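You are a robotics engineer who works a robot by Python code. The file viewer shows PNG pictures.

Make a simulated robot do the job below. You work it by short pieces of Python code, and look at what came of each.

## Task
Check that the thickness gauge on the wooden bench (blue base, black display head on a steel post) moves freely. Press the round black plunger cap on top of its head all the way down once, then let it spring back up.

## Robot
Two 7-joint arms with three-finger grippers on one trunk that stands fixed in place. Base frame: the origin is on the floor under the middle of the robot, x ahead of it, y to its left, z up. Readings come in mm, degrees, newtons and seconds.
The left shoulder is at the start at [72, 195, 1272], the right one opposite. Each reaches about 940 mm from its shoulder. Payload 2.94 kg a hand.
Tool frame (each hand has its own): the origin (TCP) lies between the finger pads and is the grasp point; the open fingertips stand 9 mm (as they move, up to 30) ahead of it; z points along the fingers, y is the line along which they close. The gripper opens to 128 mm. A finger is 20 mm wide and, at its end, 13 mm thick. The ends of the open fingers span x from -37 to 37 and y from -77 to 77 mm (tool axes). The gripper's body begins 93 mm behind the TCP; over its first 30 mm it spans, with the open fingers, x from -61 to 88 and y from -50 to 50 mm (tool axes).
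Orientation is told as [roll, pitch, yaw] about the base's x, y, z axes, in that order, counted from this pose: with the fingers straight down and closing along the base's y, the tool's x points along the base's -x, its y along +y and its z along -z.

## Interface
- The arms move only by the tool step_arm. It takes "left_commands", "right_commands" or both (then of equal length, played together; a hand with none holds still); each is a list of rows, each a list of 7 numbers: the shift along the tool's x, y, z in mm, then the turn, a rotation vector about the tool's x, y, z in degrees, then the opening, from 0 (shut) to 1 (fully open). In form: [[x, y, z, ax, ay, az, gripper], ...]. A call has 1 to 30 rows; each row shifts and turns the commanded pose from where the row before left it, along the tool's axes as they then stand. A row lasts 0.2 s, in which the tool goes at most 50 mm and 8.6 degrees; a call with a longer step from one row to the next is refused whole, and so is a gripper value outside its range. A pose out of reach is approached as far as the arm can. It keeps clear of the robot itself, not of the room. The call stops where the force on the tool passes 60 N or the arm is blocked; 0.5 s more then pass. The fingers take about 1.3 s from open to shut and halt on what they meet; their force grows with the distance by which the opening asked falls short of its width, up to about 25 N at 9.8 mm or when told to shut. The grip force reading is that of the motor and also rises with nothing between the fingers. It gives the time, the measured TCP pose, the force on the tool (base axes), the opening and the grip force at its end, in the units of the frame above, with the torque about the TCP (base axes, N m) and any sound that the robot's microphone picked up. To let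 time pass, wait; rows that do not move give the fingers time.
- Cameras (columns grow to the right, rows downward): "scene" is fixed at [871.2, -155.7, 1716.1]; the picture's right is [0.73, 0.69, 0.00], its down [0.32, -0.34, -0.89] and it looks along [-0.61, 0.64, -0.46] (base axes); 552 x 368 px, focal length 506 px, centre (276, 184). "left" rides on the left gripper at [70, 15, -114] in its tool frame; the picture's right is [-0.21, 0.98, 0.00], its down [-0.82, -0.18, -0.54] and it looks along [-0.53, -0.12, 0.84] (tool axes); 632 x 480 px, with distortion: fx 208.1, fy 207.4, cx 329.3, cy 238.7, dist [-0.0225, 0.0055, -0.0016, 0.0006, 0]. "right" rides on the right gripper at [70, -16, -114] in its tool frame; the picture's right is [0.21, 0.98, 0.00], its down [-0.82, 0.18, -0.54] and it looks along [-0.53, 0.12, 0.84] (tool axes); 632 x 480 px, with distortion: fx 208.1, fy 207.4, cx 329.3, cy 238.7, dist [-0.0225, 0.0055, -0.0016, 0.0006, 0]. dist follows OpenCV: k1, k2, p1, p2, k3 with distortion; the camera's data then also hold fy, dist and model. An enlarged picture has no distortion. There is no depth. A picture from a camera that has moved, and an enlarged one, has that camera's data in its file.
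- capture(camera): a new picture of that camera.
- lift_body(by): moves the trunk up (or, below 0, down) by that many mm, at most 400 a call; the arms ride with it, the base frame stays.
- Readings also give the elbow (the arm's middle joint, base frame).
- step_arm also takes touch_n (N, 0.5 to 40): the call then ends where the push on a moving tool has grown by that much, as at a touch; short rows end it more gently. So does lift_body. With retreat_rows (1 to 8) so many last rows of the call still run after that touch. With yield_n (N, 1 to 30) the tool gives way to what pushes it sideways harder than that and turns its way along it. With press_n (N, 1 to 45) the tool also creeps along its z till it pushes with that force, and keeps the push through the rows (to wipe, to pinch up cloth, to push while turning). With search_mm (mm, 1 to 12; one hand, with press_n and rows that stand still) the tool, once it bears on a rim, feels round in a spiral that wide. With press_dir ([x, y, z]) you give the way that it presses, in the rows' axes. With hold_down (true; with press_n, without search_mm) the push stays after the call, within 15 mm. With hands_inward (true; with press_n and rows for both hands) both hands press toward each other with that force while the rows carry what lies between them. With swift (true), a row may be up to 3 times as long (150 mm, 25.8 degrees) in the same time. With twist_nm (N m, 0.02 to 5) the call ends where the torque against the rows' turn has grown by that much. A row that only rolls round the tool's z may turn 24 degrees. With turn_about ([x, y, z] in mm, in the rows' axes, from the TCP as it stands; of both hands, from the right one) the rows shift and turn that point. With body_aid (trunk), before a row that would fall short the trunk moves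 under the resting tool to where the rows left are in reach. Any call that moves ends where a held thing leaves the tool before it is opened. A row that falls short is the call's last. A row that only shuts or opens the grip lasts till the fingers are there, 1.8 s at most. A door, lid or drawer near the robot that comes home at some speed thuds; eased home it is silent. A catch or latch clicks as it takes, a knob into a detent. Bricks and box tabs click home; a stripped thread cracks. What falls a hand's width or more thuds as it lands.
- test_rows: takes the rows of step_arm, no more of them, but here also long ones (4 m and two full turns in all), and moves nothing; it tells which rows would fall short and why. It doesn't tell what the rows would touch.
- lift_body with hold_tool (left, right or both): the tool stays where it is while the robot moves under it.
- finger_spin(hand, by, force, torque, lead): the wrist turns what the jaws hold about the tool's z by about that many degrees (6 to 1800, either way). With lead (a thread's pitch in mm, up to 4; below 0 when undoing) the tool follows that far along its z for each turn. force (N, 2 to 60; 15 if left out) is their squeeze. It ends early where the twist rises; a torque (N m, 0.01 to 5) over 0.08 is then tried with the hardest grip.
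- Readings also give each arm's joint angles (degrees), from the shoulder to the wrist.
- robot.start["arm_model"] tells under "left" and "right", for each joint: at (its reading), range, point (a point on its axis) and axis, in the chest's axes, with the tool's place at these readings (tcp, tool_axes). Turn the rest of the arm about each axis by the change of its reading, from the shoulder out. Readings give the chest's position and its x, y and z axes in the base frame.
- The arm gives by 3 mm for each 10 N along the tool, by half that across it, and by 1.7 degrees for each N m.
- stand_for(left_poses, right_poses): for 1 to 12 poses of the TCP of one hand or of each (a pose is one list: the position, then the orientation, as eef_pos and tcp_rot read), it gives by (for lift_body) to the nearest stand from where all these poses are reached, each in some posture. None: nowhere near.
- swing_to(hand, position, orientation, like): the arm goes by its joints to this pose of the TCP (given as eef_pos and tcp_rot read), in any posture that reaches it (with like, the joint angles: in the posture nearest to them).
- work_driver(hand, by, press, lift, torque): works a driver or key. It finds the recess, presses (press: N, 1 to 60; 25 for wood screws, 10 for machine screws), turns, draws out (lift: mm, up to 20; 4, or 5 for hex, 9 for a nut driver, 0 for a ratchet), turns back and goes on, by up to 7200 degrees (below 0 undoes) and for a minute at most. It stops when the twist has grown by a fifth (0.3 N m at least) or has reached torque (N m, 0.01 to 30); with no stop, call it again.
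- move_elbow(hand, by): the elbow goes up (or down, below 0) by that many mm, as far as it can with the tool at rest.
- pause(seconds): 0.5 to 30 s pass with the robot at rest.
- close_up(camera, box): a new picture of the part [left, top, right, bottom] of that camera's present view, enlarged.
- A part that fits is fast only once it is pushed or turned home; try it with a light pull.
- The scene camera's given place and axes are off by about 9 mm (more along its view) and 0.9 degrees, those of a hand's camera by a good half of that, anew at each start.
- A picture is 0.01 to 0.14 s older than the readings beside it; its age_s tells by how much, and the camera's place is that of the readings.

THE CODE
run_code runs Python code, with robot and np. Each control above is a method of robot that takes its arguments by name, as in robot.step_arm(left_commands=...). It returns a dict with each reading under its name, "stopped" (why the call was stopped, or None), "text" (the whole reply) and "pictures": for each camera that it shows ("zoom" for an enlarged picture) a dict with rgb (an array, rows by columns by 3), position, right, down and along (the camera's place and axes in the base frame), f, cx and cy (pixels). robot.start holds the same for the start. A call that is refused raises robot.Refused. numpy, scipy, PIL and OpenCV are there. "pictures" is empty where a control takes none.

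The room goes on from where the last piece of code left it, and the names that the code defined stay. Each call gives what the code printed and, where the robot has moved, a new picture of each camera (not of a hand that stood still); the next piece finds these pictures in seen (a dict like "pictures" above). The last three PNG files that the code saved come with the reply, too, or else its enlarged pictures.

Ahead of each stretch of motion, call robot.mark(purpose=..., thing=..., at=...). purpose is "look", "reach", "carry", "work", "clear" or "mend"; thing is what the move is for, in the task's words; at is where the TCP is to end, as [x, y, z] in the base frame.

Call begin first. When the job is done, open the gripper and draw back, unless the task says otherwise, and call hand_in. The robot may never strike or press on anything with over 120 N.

Request:
begin()

```text
The code runs in /workdir/runs/start0.
t: 0.0
left_eef_pos: [215.5, 261.3, 1432.5]
left_tcp_rot: [-0.1, -0.1, 0.1]
left_contact_force: [0.0, 0.8, -0.1]
left_moment: [-0.02, -0.04, 0.02]
left_grip_width: 128.0
left_finger_force: 0.1
left_joint angles: [62.9, 133.4, 13.0, 115.3, -23.8, 115.2, -130.9]
left_elbow: [13.3, 474.8, 1500.4]
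right_eef_pos: [406.5, 74.2, 1434.5]
right_tcp_rot: [0.0, 0.0, 0.0]
right_contact_force: [-0.1, -0.1, 0.3]
right_moment: [0.01, 0.01, -0.04]
right_grip_width: 128.0
right_finger_force: 0.1
right_joint angles: [142.2, 41.0, -60.1, 83.5, -55.2, 115.2, -92.3]
right_elbow: [368.3, -216.9, 1514.6]
trunk travel left (down, up): [-479.0, 68.0]
chest position: [31.3, -0.1, 1276.0]
chest axes: [[0.9368, 0.0004, -0.3499], [-0.0004, 1.0, 0.0], [0.3499, 0.0001, 0.9368]]
at 0 s; pictures: scene, right, left
```

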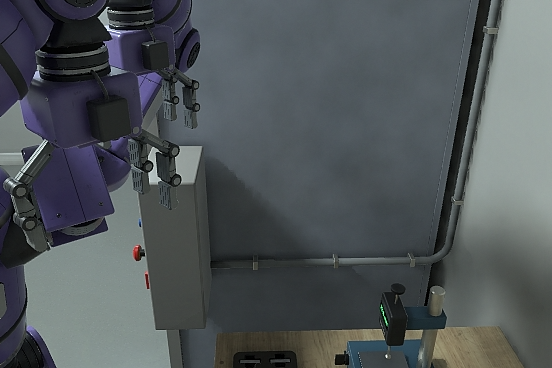

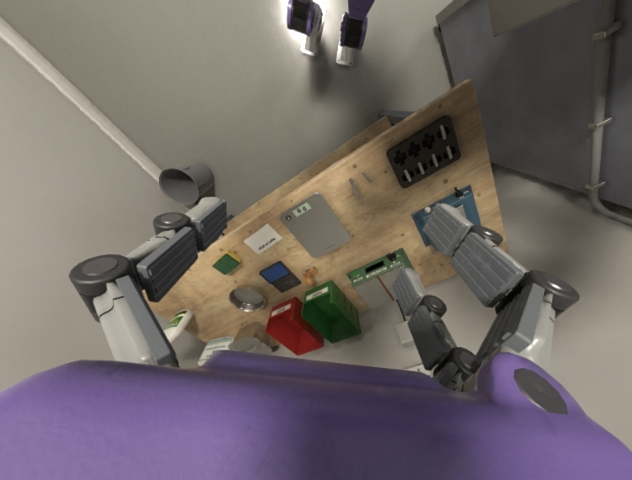

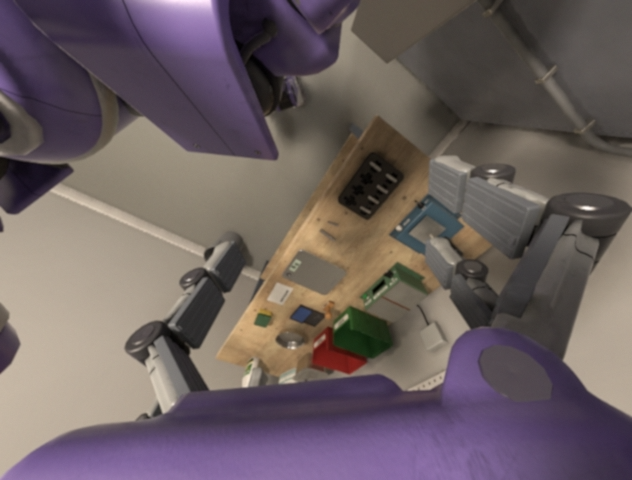

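```python
import numpy as np
from PIL import Image
s=robot.start
print(s.keys())
for k,p in s['pictures'].items():
    print(k,{a:b for a,b in p.items() if a!='rgb'})
print(s['arm_model'])
z=robot.close_up(camera='scene',box=[330,268,480,368])
print(z['text'])
zs=z['pictures']['zoom']
print({a:b for a,b in zs.items() if a!='rgb'}, zs['rgb'].shape)
z2=robot.close_up(camera='right',box=[390,160,530,280])
zr=z2['pictures']['zoom']
print({a:b for a,b in zr.items() if a!='rgb'})
z3=robot.close_up(camera='left',box=[370,170,510,290])
zl=z3['pictures']['zoom']
print({a:b for a,b in zl.items() if a!='rgb'})
```

```text
dict_keys(['stopped', 'text', 't', 'left_eef_pos', 'left_tcp_rot', 'left_contact_force', 'left_moment', 'left_grip_width', 'left_finger_force', 'left_joint angles', 'left_elbow', 'right_eef_pos', 'right_tcp_rot', 'right_contact_force', 'right_moment', 'right_grip_width', 'right_finger_force', 'right_joint angles', 'right_elbow', 'trunk travel left (down, up)', 'chest position', 'chest axes', 'pictures', 'arm_model'])
scene {'position': array([ 871.2, -155.7, 1716.1]), 'right': array([0.728 , 0.6856, 0.    ]), 'down': array([ 0.318 , -0.3377, -0.8859]), 'along': array([-0.6074,  0.6449, -0.4639]), 'f': 505.5, 'cx': 276.0, 'cy': 184.0, 'age_s': 0.078}
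right {'position': array([ 337. ,   58. , 1549.5]), 'right': array([-2.155e-01,  9.765e-01, -2.000e-04]), 'down': array([0.8214, 0.1814, 0.5407]), 'along': array([ 0.528 ,  0.1164, -0.8412]), 'f': 208.1, 'cx': 329.3, 'cy': 238.7, 'fy': 207.4, 'dist': array([-0.0225,  0.0055, -0.0016,  0.0006,  0.    ]), 'model': 'radial', 'age_s': 0.036}
left {'position': array([ 144.4,  277.7, 1547. ]), 'right': array([ 0.2135,  0.9769, -0.002 ]), 'down': array([ 0.8208, -0.1783,  0.5425]), 'along': array([ 0.5297, -0.1176, -0.84  ]), 'f': 208.1, 'cx': 329.3, 'cy': 238.7, 'fy': 207.4, 'dist': array([-0.0225,  0.0055, -0.0016,  0.0006,  0.    ]), 'model': 'radial', 'age_s': 0.044}
{'left': {'at': [62.92, 133.4, 13.04, 115.26, -23.82, 115.16, -130.86], 'range': [[-66.0, 170.0], [-23.0, 147.0], [-147.0, 147.0], [2.0, 144.0], [-164.0, 164.0], [-115.0, 115.0], [-172.0, 172.0]], 'point': [[20.0, 125.6, 0.0], [39.2, 195.1, 11.2], [-3.7, 282.2, 61.2], [-95.7, 473.6, 205.4], [-59.7, 417.7, 295.5], [33.1, 261.6, 434.2], [52.4, 261.5, 382.7]], 'axis': [[0.0, -0.9553, -0.2955], [0.4553, -0.2631, 0.8506], [0.3933, -0.7976, -0.4573], [0.8809, 0.4693, -0.061], [-0.4059, 0.683, -0.6073], [0.7076, 0.6554, 0.2641], [-0.3509, 0.0015, 0.9364]], 'slides': [False, False, False, False, False, False, False], 'tcp': [116.6, 261.3, 211.4], 'tool_axes': [[-0.9364, -0.0015, -0.3509], [-0.0009, 1.0, -0.0019], [0.3509, -0.0015, -0.9364]]}, 'right': {'at': [142.16, 40.96, -60.05, 83.47, -55.18, 115.16, -92.31], 'range': [[-66.0, 170.0], [-23.0, 147.0], [-147.0, 147.0], [2.0, 144.0], [-164.0, 164.0], [-115.0, 115.0], [-172.0, 172.0]], 'point': [[20.0, -125.6, 0.0], [33.2, -187.2, 36.9], [94.6, -205.9, 125.3], [232.0, -220.6, 341.6], [237.7, -132.0, 409.9], [211.5, 74.5, 504.0], [230.7, 74.6, 452.5]], 'axis': [[0.0, -0.9553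, 0.2955], [0.7897, -0.1813, -0.5861], [0.5614, -0.1716, 0.8095], [-0.8077, -0.3263, 0.491], [-0.1149, 0.904, 0.4118], [-0.9359, 0.0404, -0.3498], [0.3501, 0.0009, -0.9367]], 'slides': [False, False, False, False, False, False, False], 'tcp': [294.8, 74.7, 281.0], 'tool_axes': [[-0.9367, 0.0001, -0.3501], [-0.0002, 1.0, 0.0008], [0.3501, 0.0009, -0.9367]]}}
3.68 times; it has an f, cx and cy of its own
{'position': array([ 871.2, -155.7, 1716.1]), 'right': array([0.728 , 0.6856, 0.    ]), 'down': array([ 0.318 , -0.3377, -0.8859]), 'along': array([-0.6074,  0.6449, -0.4639]), 'f': 1860.4, 'cx': -198.7, 'cy': -309.1, 'age_s': 0.078} (368, 552, 3)
{'position': array([ 337. ,   58. , 1549.5]), 'right': array([-2.155e-01,  9.765e-01, -2.000e-04]), 'down': array([0.8214, 0.1814, 0.5407]), 'along': array([ 0.528 ,  0.1164, -0.8412]), 'f': 814.3, 'cx': -201.9, 'cy': 312.4, 'age_s': 0.036}
{'position': array([ 144.4,  277.7, 1547. ]), 'right': array([ 0.2135,  0.9769, -0.002 ]), 'down': array([ 0.8208, -0.1783,  0.5425]), 'along': array([ 0.5297, -0.1176, -0.84  ]), 'f': 816.0, 'cx': -123.4, 'cy': 272.7, 'age_s': 0.044}
at 0 s; pictures: 002_zoom.png, 003_zoom.png, 004_zoom.png
```

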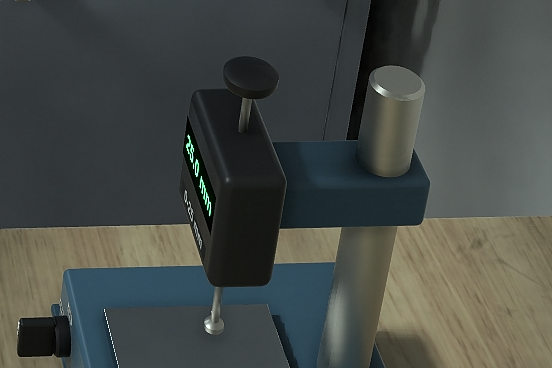

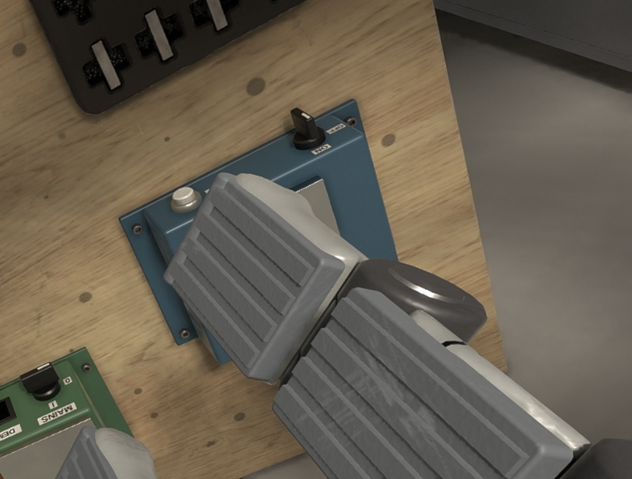

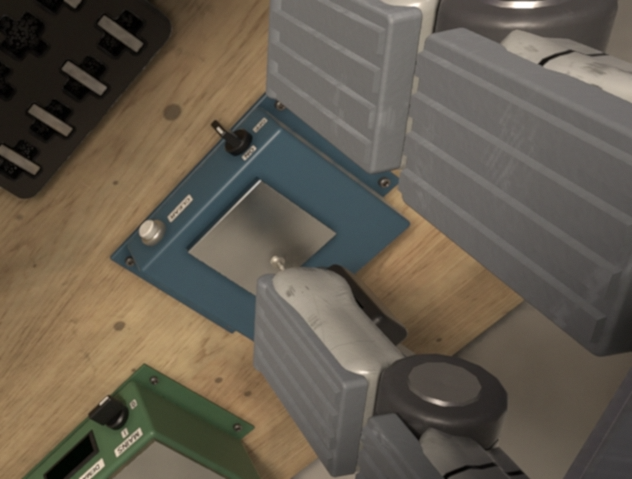

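```python
import cv2
def ray(p,u,v):
    if 'dist' in p:
        K=np.array([[p['f'],0,p['cx']],[0,p['fy'],p['cy']],[0,0,1]])
        x,y=cv2.undistortPoints(np.array([[[u,v]]],float),K,np.array(p['dist']))[0,0]
    else:
        x=(u-p['cx'])/p['f'];y=(v-p['cy'])/p['f']
    d=p['right']*x+p['down']*y+p['along']
    return np.array(p['position'],float),d/np.linalg.norm(d)
def tri(*rs):
    A=np.zeros((3,3));b=np.zeros(3)
    for o,d in rs:
        M=np.eye(3)-np.outer(d,d);A+=M;b+=M@o
    X=np.linalg.solve(A,b)
    return X.round(1),[round(np.linalg.norm(np.cross(X-o,d)),1) for o,d in rs]
def proj(p,X):
    d=np.array(X)-p['position'];c=np.array([d@p['right'],d@p['down'],d@p['along']])
    if 'dist' in p:
        K=np.array([[p['f'],0,p['cx']],[0,p['fy'],p['cy']],[0,0,1]])
        return cv2.projectPoints(c[None],np.zeros(3),np.zeros(3),K,np.array(p['dist']))[0][0,0]
    return np.array([p['cx']+p['f']*c[0]/c[2],p['cy']+p['f']*c[1]/c[2]])
def atz(r,z):
    o,d=r;return o+d*(z-o[2])/d[2]
print('foot',tri(ray(zs,214,325),ray(zl,277,262)))
print('anvil corner',tri(ray(zs,105,308),ray(zl,260,180),ray(zr,322,178)))
print('anvil corner2',tri(ray(zs,268,305),ray(zl,336,234)))
print('white button',tri(ray(zl,148,229),ray(zr,183,194)))
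print('screw',tri(ray(zl,130,262),ray(zr,137,229)))
foot=tri(ray(zs,214,325),ray(zl,277,262))[0]
print('cap',tri(ray(zs,251,73),(foot,np.array([0,0,1.]))))
print('head top',tri(ray(zs,243,131),(foot,np.array([0,0,1.]))))
z=robot.close_up(camera='scene',box=[365,278,455,338]); zs2=z['pictures']['zoom']
```

```text
foot (array([549.8, 508.1, 985.5]), [np.float64(10.5), np.float64(10.5)])
anvil corner (array([491.1, 503.4, 961.4]), [np.float64(13.9), np.float64(8.3), np.float64(7.3)])
anvil corner2 (array([551.3, 565.2, 958.7]), [np.float64(11.1), np.float64(11.1)])
white button (array([546. , 434.4, 920.7]), [np.float64(0.7), np.float64(0.7)])
screw (array([592.5, 422.2, 899.9]), [np.float64(1.3), np.float64(1.3)])
cap (array([ 547.2,  506.8, 1140. ]), [np.float64(2.9), np.float64(2.9)])
head top (array([ 547.3,  506.8, 1104.2]), [np.float64(2.8), np.float64(2.8)])
at 0 s; pictures: 005_zoom.png
```

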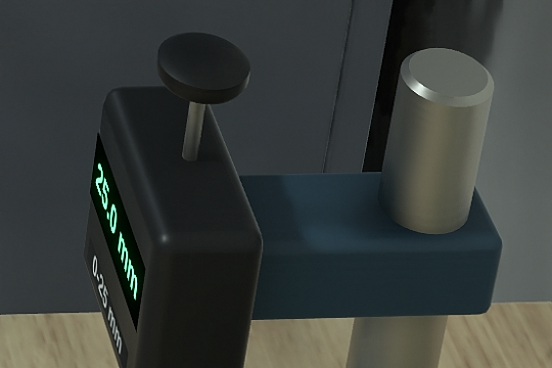

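```python
from scipy.spatial.transform import Rotation as Rot
P=s['pictures']
print('box corner',tri(ray(P['scene'],156,329),ray(P['left'],354,30)), tri(ray(P['scene'],205,327),ray(P['left'],388,61)), tri(ray(P['right'],493,33),ray(P['left'],388,61)))
print('clip',tri(ray(P['scene'],336,261),ray(P['left'],546,75),ray(P['right'],600,123)))
print('clip',tri(ray(P['scene'],412,260),ray(P['left'],585,128),ray(P['right'],594,186)))
print('post top', atz(ray(zs,398,80),1130))
R0=np.diag([-1.,1,-1])
def Rof(rpy): return Rot.from_euler('xyz',rpy,degrees=True).as_matrix()@R0
def rows_to(p0,r0,p1,r1,g0,g1,n,ease=True):
    Ra,Rb=Rof(r0),Rof(r1);rv=Rot.from_matrix(Ra.T@Rb).as_rotvec()
    p0=np.array(p0,float);p1=np.array(p1,float)
    t=np.linspace(0,1,n+1)
    u=(1-np.cos(np.pi*t))/2 if ease else t
    rows=[]
    for i in range(n):
        Ri=Ra@Rot.from_rotvec(rv*u[i]).as_matrix()
        du=u[i+1]-u[i]
        rows.append([*map(float,Ri.T@(p1-p0)*du),*map(float,np.degrees(rv*du)),float(g0+(g1-g0)*t[i+1])])
    return rows
for yaw in (0,20,45):
    rows=rows_to(s['left_eef_pos'],s['left_tcp_rot'],[525,490,1240],[0,0,yaw],1,0,16)
    rows2=rows_to([525,490,1240],[0,0,yaw],[547,507,1130],[0,0,yaw],0,0,6)
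    print(yaw,robot.test_rows(left_commands=rows+rows2)['text'])
```

```text
box corner (array([-18.5, 361.8, 780.7]), [np.float64(17.5), np.float64(17.5)]) (array([ 68.7, 447.9, 786. ]), [np.float64(14.0), np.float64(14.0)]) (array([ 71.2, 464.5, 764.3]), [np.float64(2.1), np.float64(2.1)])
clip (array([198.1, 826.9, 867.5]), [np.float64(18.5), np.float64(12.0), np.float64(9.5)])
clip (array([354.6, 972.5, 872.8]), [np.float64(18.1), np.float64(13.2), np.float64(9.7)])
post top [ 593.6772188   561.29461562 1130.        ]
0 left hand would fall short: row 20 (row 20: joint 1, 7 at its end (1 is at the shoulder); short by 30.0 mm and 1.0 degrees; another posture of the arm reaches the last pose; with body_aid the robot looks for a place from which the rows are in reach)
20 every row is in reach
45 every row is in reach
at 0 s; pictures: scene
```

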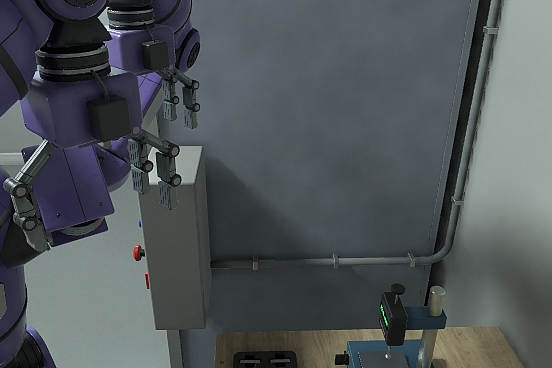

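```python
tgt=[528,492,1238]
robot.mark(purpose='reach',thing='plunger cap of the thickness gauge',at=tgt)
rows=rows_to(s['left_eef_pos'],s['left_tcp_rot'],tgt,[0,0,45],1,0.45,16)
r=robot.step_arm(left_commands=rows)
print(r['text'])
```

```text
t: 3.7
left_eef_pos: [525.3, 492.0, 1238.4]
left_tcp_rot: [0.0, 0.1, 44.8]
left_contact_force: [-1.4, 0.5, 0.7]
left_moment: [-0.02, 0.0, 0.0]
left_grip_width: 57.7
left_finger_force: 0.0
left_joint angles: [-8.5, 136.1, 14.1, 73.6, -44.4, 83.0, -139.2]
left_elbow: [191.5, 449.1, 1497.5]
right_eef_pos: [406.2, 74.3, 1434.6]
right_tcp_rot: [0.0, 0.0, 0.0]
right_contact_force: [0.3, 0.0, 1.0]
right_moment: [0.02, 0.01, 0.02]
right_grip_width: 128.0
right_finger_force: 0.0
right_joint angles: [142.1, 40.9, -60.1, 83.5, -55.2, 115.1, -92.3]
right_elbow: [366.6, -217.5, 1510.7]
left joints allow a turn about the tool's z of: [40.0, -320.0]
trunk travel left (down, up): [-479.0, 68.0]
chest position: [30.9, -0.0, 1276.5]
chest axes: [[0.9372, 0.0, -0.3488], [0.0, 1.0, 0.0], [0.3488, 0.0, 0.9372]]
at 4 s; pictures: scene, left
```

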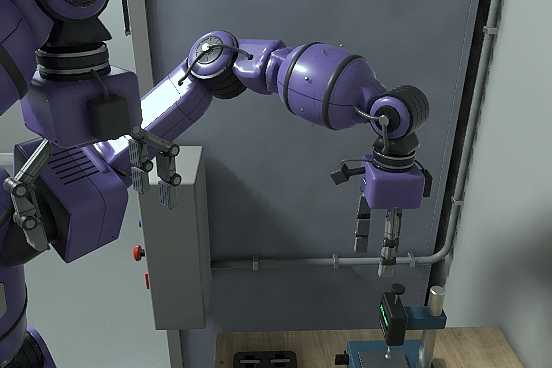

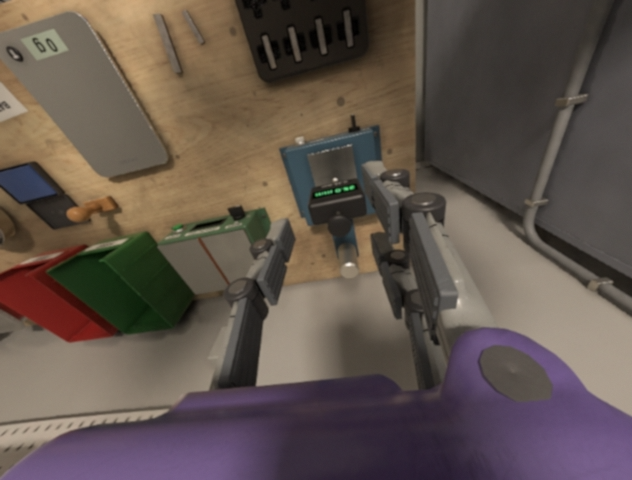

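```python
L1=seen['left'];S1=seen['scene']
zl1=robot.close_up(camera='left',box=[260,160,420,282])['pictures']['zoom']
zl1b=robot.close_up(camera='left',box=[260,100,420,222])['pictures']['zoom']
zs1=robot.close_up(camera='scene',box=[320,215,470,315])['pictures']['zoom']
for p in (zl1,zl1b,zs1): print({a:b for a,b in p.items() if a!='rgb'})
```

```text
{'position': array([ 464.4,  454.2, 1352.4]), 'right': array([-0.5363,  0.8441, -0.0011]), 'down': array([0.7104, 0.4522, 0.5394]), 'along': array([ 0.4557,  0.2884, -0.8421]), 'f': 809.7, 'cx': 274.1, 'cy': 308.3, 'age_s': 0.032}
{'position': array([ 464.4,  454.2, 1352.4]), 'right': array([-0.5363,  0.8441, -0.0011]), 'down': array([0.7104, 0.4522, 0.5394]), 'along': array([ 0.4557,  0.2884, -0.8421]), 'f': 805.8, 'cx': 274.2, 'cy': 543.4, 'age_s': 0.032}
{'position': array([ 871.2, -155.7, 1716.1]), 'right': array([0.728 , 0.6856, 0.    ]), 'down': array([ 0.318 , -0.3377, -0.8859]), 'along': array([-0.6074,  0.6449, -0.4639]), 'f': 1860.4, 'cx': -161.9, 'cy': -114.1, 'age_s': 0.1}
at 4 s; pictures: 012_zoom.png, 013_zoom.png, 014_zoom.png
```

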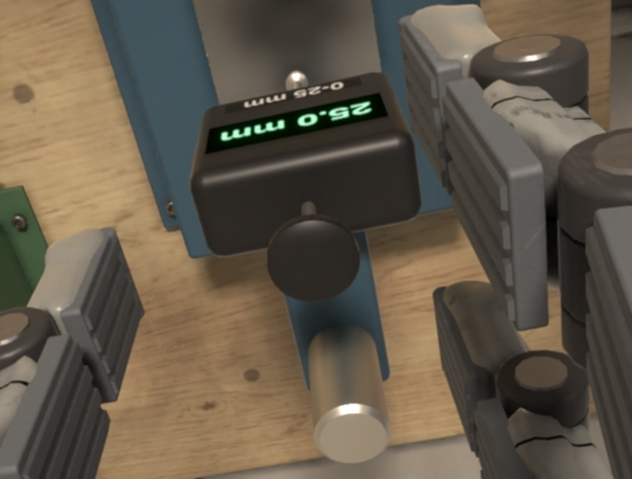

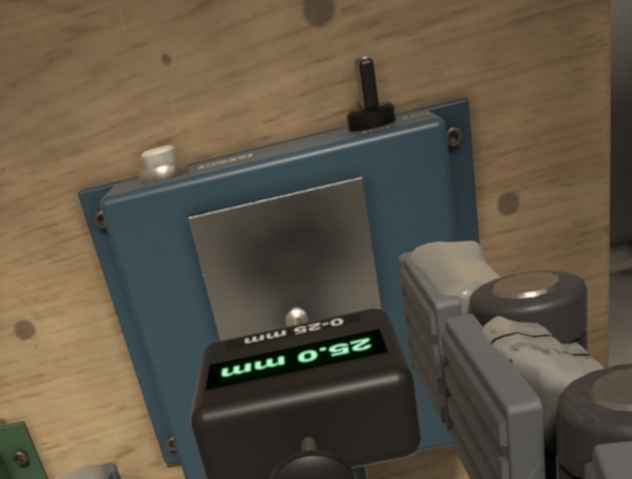

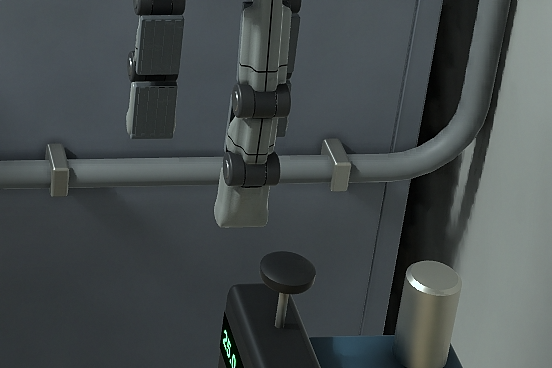

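```python
print('cap',tri(ray(zs1,288,269),ray(zl1,313.5,259)))
print('stem base',tri(ray(zs1,280,326),ray(zl1,308,208)))
print('post',tri(ray(zs1,434,275),ray(zl1,351,438)))
print('foot',tri(ray(zs,214,325),ray(zl1,296,81)),tri(ray(zl,277,262),ray(zl1,296,81)))
print('anvil corner',tri(ray(zl,260,180),ray(zr,322,178),ray(zl1b,362,178)),tri(ray(zs,105,308),ray(zl1b,362,178)))
p=np.array(r['left_eef_pos']);R=Rof(r['left_tcp_rot'])
for nm,t in dict(thumb_in=[0,-29,26],thumb_out=[0,-42,26],f1=[27,29,26],f2=[-27,29,26]).items():
    X=p+R@np.array(t);print(nm,X.round(1),proj(zs1,X).round(),proj(zl1,X).round())
X=tri(ray(zs1,153,138),ray(zl1,408,70))[0];print(X,R.T@(X-p))
```

```text
cap (array([ 549. ,  517.4, 1141.4]), [np.float64(11.3), np.float64(11.3)])
stem base (array([ 549.6,  517.6, 1105.3]), [np.float64(11.5), np.float64(11.5)])
post (array([ 599.5,  564.8, 1141.3]), [np.float64(12.0), np.float64(12.0)])
foot (array([549. , 517.2, 971.5]), [np.float64(10.7), np.float64(10.7)]) (array([553.9, 519.5, 988.9]), [np.float64(2.4), np.float64(2.4)])
anvil corner (array([495.8, 516. , 954.9]), [np.float64(1.2), np.float64(3.6), np.float64(4.6)]) (array([485. , 514.2, 938.2]), [np.float64(10.4), np.float64(10.4)])
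thumb_in [ 545.7  471.4 1212.4] [268. 177.] [128. 258.]
thumb_out [ 554.9  462.2 1212.4] [274. 195.] [ 65. 270.]
f1 [ 485.7  493.5 1212.4] [183. 105.] [402.  60.]
f2 [ 524.   531.6 1212.4] [296. 103.] [436. 317.]
[ 482.   493.1 1194.9] [29.87334786 31.2911891  43.55220514]
at 4 s; pictures: none, as the robot has not moved
```

```python
cap,e=tri(ray(zs1,288+31,269-32.5),ray(zl1,313.5,259));print('cap',cap,e,R.T@(cap-p))
print('stem base',tri(ray(zs1,280+31,326-32.5),ray(zl1,308,208)))
print('post',tri(ray(zs1,434+31,275-32.5),ray(zl1,351,438)))
print('foot',tri(ray(zs,214+31,325-33.5),ray(zl1,296,81)))
d=(cap-zl1['position'])@zl1['along'];print('cap dia',92/zl1['f']*d)
```

```text
cap [ 551.2  521.8 1153.7] [np.float64(1.1), np.float64(1.1)] [-39.52375087   2.89518191  84.63114698]
stem base (array([ 551.9,  521.8, 1119.3]), [np.float64(1.4), np.float64(1.4)])
post (array([ 602.3,  571. , 1149.9]), [np.float64(1.3), np.float64(1.3)])
foot (array([551.7, 520.7, 991.6]), [np.float64(0.7), np.float64(0.7)])
cap dia 25.721353637149566
at 4 s; pictures: none, as the robot has not moved
```

```python
tgt=[548,525.3,1198]
robot.mark(purpose='reach',thing='plunger cap of the thickness gauge',at=tgt)
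rows=rows_to(r['left_eef_pos'],r['left_tcp_rot'],tgt,[0,0,45],0.40,0,6)
r=robot.step_arm(left_commands=rows)
print(r['text'])
zl2=robot.close_up(camera='left',box=[240,110,420,247])['pictures']['zoom']
zs2=robot.close_up(camera='scene',box=[325,245,475,345])['pictures']['zoom']
```

```text
t: 5.4
left_eef_pos: [548.9, 525.2, 1195.6]
left_tcp_rot: [0.2, 0.1, 45.2]
left_contact_force: [0.2, 0.0, 0.2]
left_moment: [0.02, -0.02, 0.0]
left_grip_width: 0.1
left_finger_force: 0.1
left_joint angles: [-22.7, 136.8, 20.6, 64.9, -42.9, 80.3, -144.5]
left_elbow: [224.8, 447.2, 1470.2]
right_eef_pos: [406.4, 74.0, 1434.6]
right_tcp_rot: [0.1, 0.0, 0.0]
right_contact_force: [0.1, -0.4, 0.3]
right_moment: [-0.02, -0.01, 0.01]
right_grip_width: 128.0
right_finger_force: 0.1
right_joint angles: [142.1, 40.9, -60.0, 83.5, -55.2, 115.1, -92.3]
right_elbow: [369.8, -221.1, 1517.9]
left joints allow a turn about the tool's z of: [30.0, -320.0]
trunk travel left (down, up): [-479.0, 68.0]
chest position: [31.1, -0.2, 1276.2]
chest axes: [[0.9369, 0.0, -0.3495], [0.0, 1.0, 0.0001], [0.3495, -0.0001, 0.9369]]
at 5 s; pictures: scene, left, 016_zoom.png, 017_zoom.png
```

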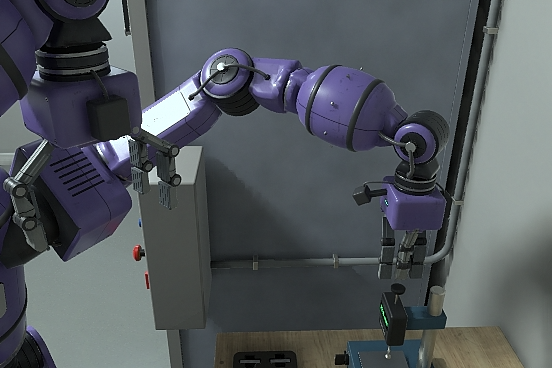

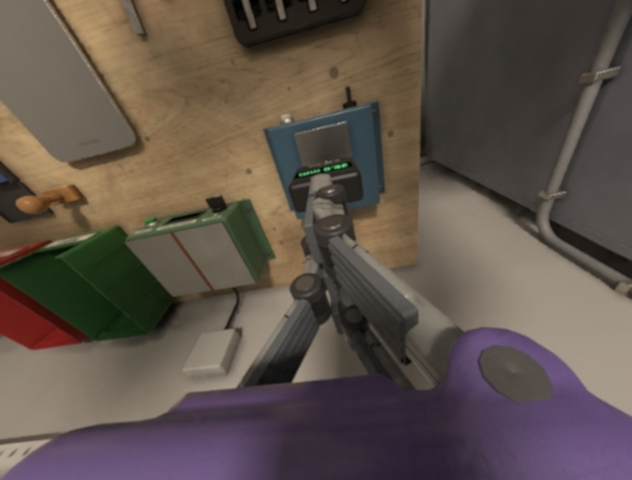

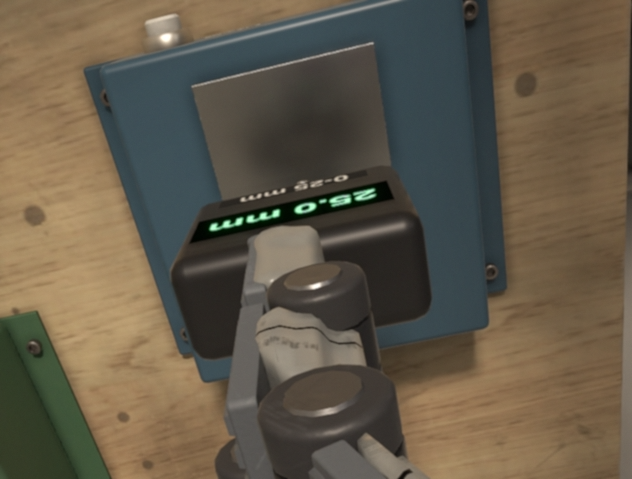

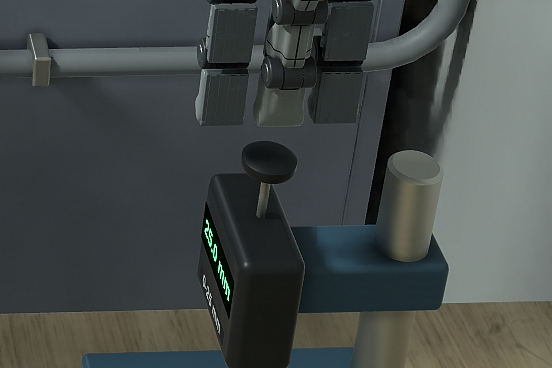

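```python
p=np.array(r['left_eef_pos']);R=Rof(r['left_tcp_rot'])
for nm,t in dict(thumb_in=[0,0,30],thumb_out=[0,-13,30],f1=[27,0,30],f2=[-27,0,30],f1c=[37,0,30],f1d=[37,13,30]).items():
    X=p+R@np.array(t);print(nm,X.round(1),(proj(zs2,X)+[-31,32.5]).round(),proj(zl2,X).round())
print('cap',proj(zs2,cap)+[-31,32.5], R.T@(cap-p))
# display corners by the hand camera alone
a=tri(ray(zl1,206,153),ray(zl2,191,242));b=tri(ray(zl1,388,115),ray(zl2,394,198));print(a,b,(a[0]+b[0])/2)
zs3=robot.close_up(camera='scene',box=[360,255,450,315])['pictures']['zoom']
```

```text
thumb_in [ 548.8  525.2 1165.6] [274. 132.] [321. 364.]
thumb_out [ 558.   516.1 1165.6] [281. 149.] [265. 375.]
f1 [ 529.8  506.1 1165.6] [218. 133.] [293. 247.]
f2 [ 567.8  544.4 1165.6] [330. 131.] [344. 462.]
f1c [ 522.7  499.  1165.7] [197. 134.] [282. 198.]
f1d [ 513.5  508.1 1165.7] [191. 117.] [346. 183.]
cap [271.49874745 157.64595404] [ 0.71875136 -4.17400737 41.88700346]
(array([ 563.4,  489.5, 1096.5]), [np.float64(0.3), np.float64(0.3)]) (array([ 520.6,  533.7, 1094. ]), [np.float64(0.2), np.float64(0.2)]) [ 542.    511.6  1095.25]
at 7 s; pictures: 019_zoom.png
```

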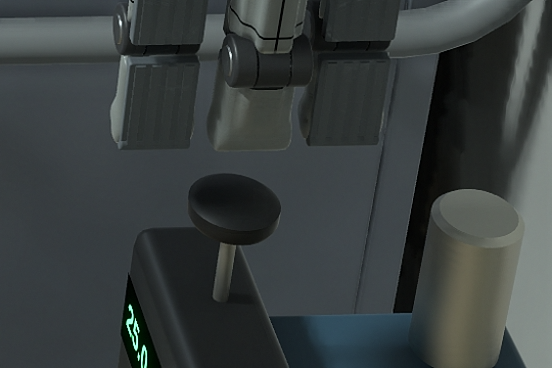

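```python
robot.mark(purpose='work',thing='plunger cap of the thickness gauge',at=[549,522,1147])
rows=[[0.6,-0.8,5,0,0,0,0]]*3+[[0,0,4,0,0,0,0]]*6+[[0,0,3,0,0,0,0]]+[[0,0,2,0,0,0,0]]*3
r=robot.step_arm(left_commands=rows,touch_n=12)
print(r['text'])
zl3=robot.close_up(camera='left',box=[230,80,410,217])['pictures']['zoom']
zs4=robot.close_up(camera='scene',box=[330,268,480,368])['pictures']['zoom']
```

```text
t: 10.4
left_eef_pos: [551.4, 522.2, 1153.4]
left_tcp_rot: [0.0, -0.1, 45.1]
left_contact_force: [0.6, -0.6, 6.2]
left_moment: [-0.01, 0.0, -0.01]
left_grip_width: 0.1
left_finger_force: 0.0
left_joint angles: [-26.6, 136.2, 20.9, 68.3, -42.9, 74.1, -143.6]
left_elbow: [227.6, 449.7, 1459.1]
right_eef_pos: [406.2, 73.7, 1434.5]
right_tcp_rot: [0.1, 0.0, 0.0]
right_contact_force: [-0.7, 0.2, -0.8]
right_moment: [-0.01, -0.02, 0.01]
right_grip_width: 128.0
right_finger_force: 0.1
right_joint angles: [142.1, 40.9, -60.1, 83.5, -55.2, 115.1, -92.3]
right_elbow: [368.5, -218.6, 1513.1]
left joints allow a turn about the tool's z of: [30.0, -320.0]
trunk travel left (down, up): [-479.0, 68.0]
chest position: [30.8, -0.6, 1276.3]
chest axes: [[0.9371, 0.0002, -0.3491], [0.0, 1.0, 0.0004], [0.3491, -0.0004, 0.9371]]
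at 10 s; pictures: scene, left, 021_zoom.png, 022_zoom.png
```

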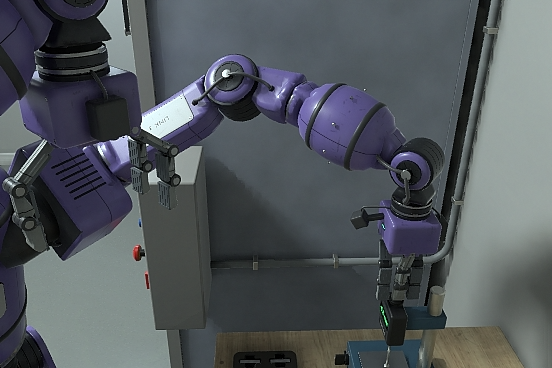

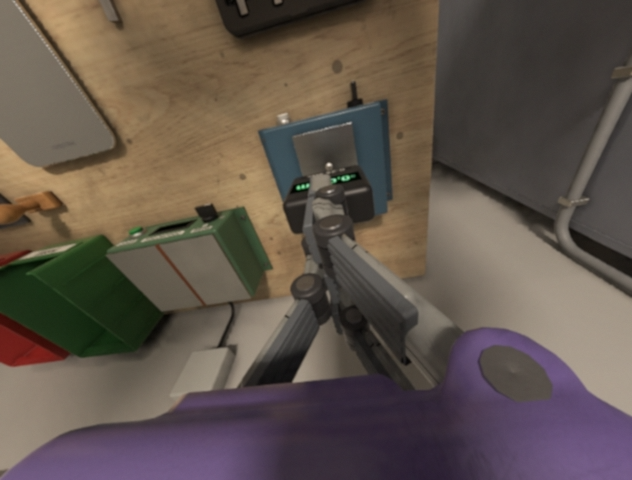

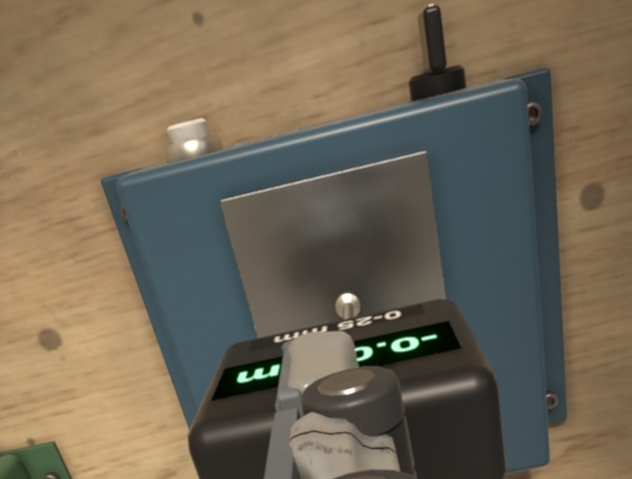

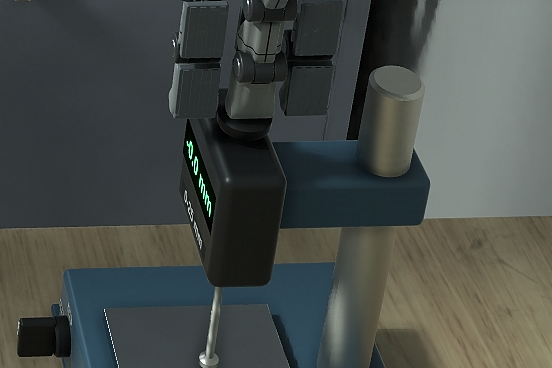

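```python
rows=[[0,0,-5,0,0,0,0],[0,0,-9,0,0,0,0],[0,0,-12,0,0,0,0],[0,0,-15,0,0,0,0],
      [3,0,-18,0,0,0,0.15],[7,0,-20,0,0,0,0.32],[10,0,-20,0,0,0,0.5],[10,0,-16,0,0,0,0.67],[7,0,-10,0,0,0,0.84],[3,0,-5,0,0,0,1]]
p=np.array(r['left_eef_pos']);R=Rof(r['left_tcp_rot'])
end=p+R@np.array(rows)[:,:3].sum(0)
robot.mark(purpose='clear',thing='plunger cap of the thickness gauge',at=[float(v) for v in end.round()])
r=robot.step_arm(left_commands=rows)
print(r['text'])
zl4=robot.close_up(camera='left',box=[240,115,440,267])['pictures']['zoom']
zs5=robot.close_up(camera='scene',box=[330,268,480,368])['pictures']['zoom']
```

```text
t: 12.8
left_eef_pos: [520.9, 495.2, 1279.9]
left_tcp_rot: [0.0, -0.1, 45.1]
left_contact_force: [1.0, 0.3, 0.5]
left_moment: [0.01, 0.0, 0.02]
left_grip_width: 127.7
left_finger_force: 0.0
left_joint angles: [-6.9, 135.4, 18.2, 69.4, -46.7, 89.9, -138.9]
left_elbow: [186.9, 447.6, 1496.4]
right_eef_pos: [406.6, 74.1, 1434.4]
right_tcp_rot: [0.1, 0.0, 0.0]
right_contact_force: [-0.2, -0.3, -0.3]
right_moment: [-0.06, 0.02, -0.02]
right_grip_width: 128.0
right_finger_force: 0.2
right_joint angles: [142.1, 40.9, -60.0, 83.5, -55.2, 115.2, -92.3]
right_elbow: [366.9, -220.2, 1512.4]
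left joints allow a turn about the tool's z of: [30.0, -320.0]
trunk travel left (down, up): [-479.0, 68.0]
chest position: [31.3, -0.2, 1276.2]
chest axes: [[0.9369, 0.0, -0.3497], [0.0, 1.0, 0.0001], [0.3497, -0.0001, 0.9369]]
at 13 s; pictures: scene, left, 025_zoom.png, 026_zoom.png
```

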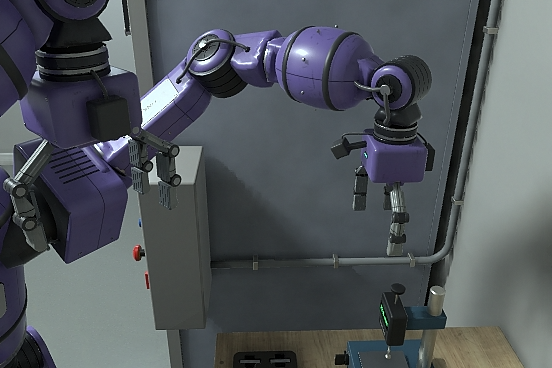

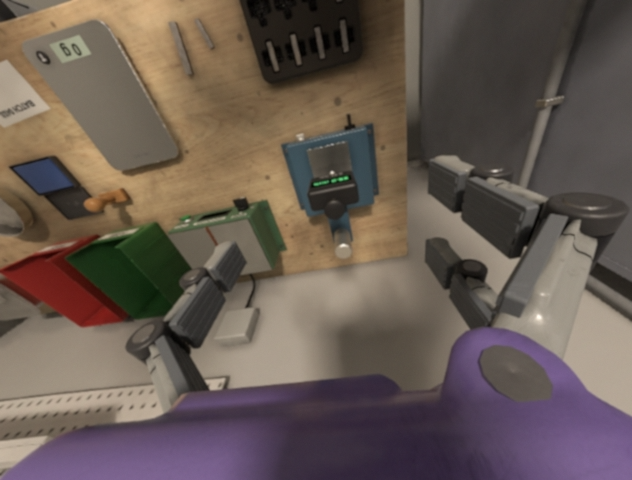

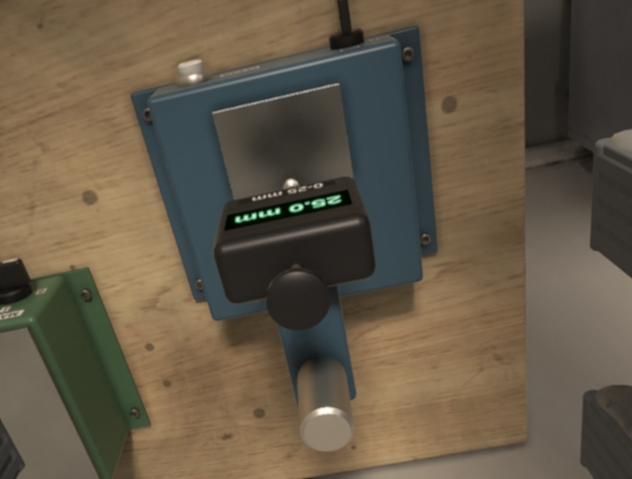

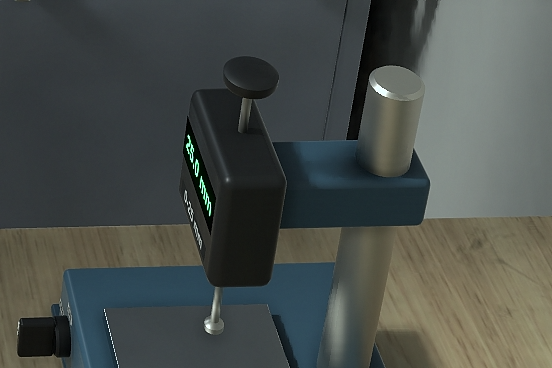

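Request:
hand_in()

```text
Handed in.
```

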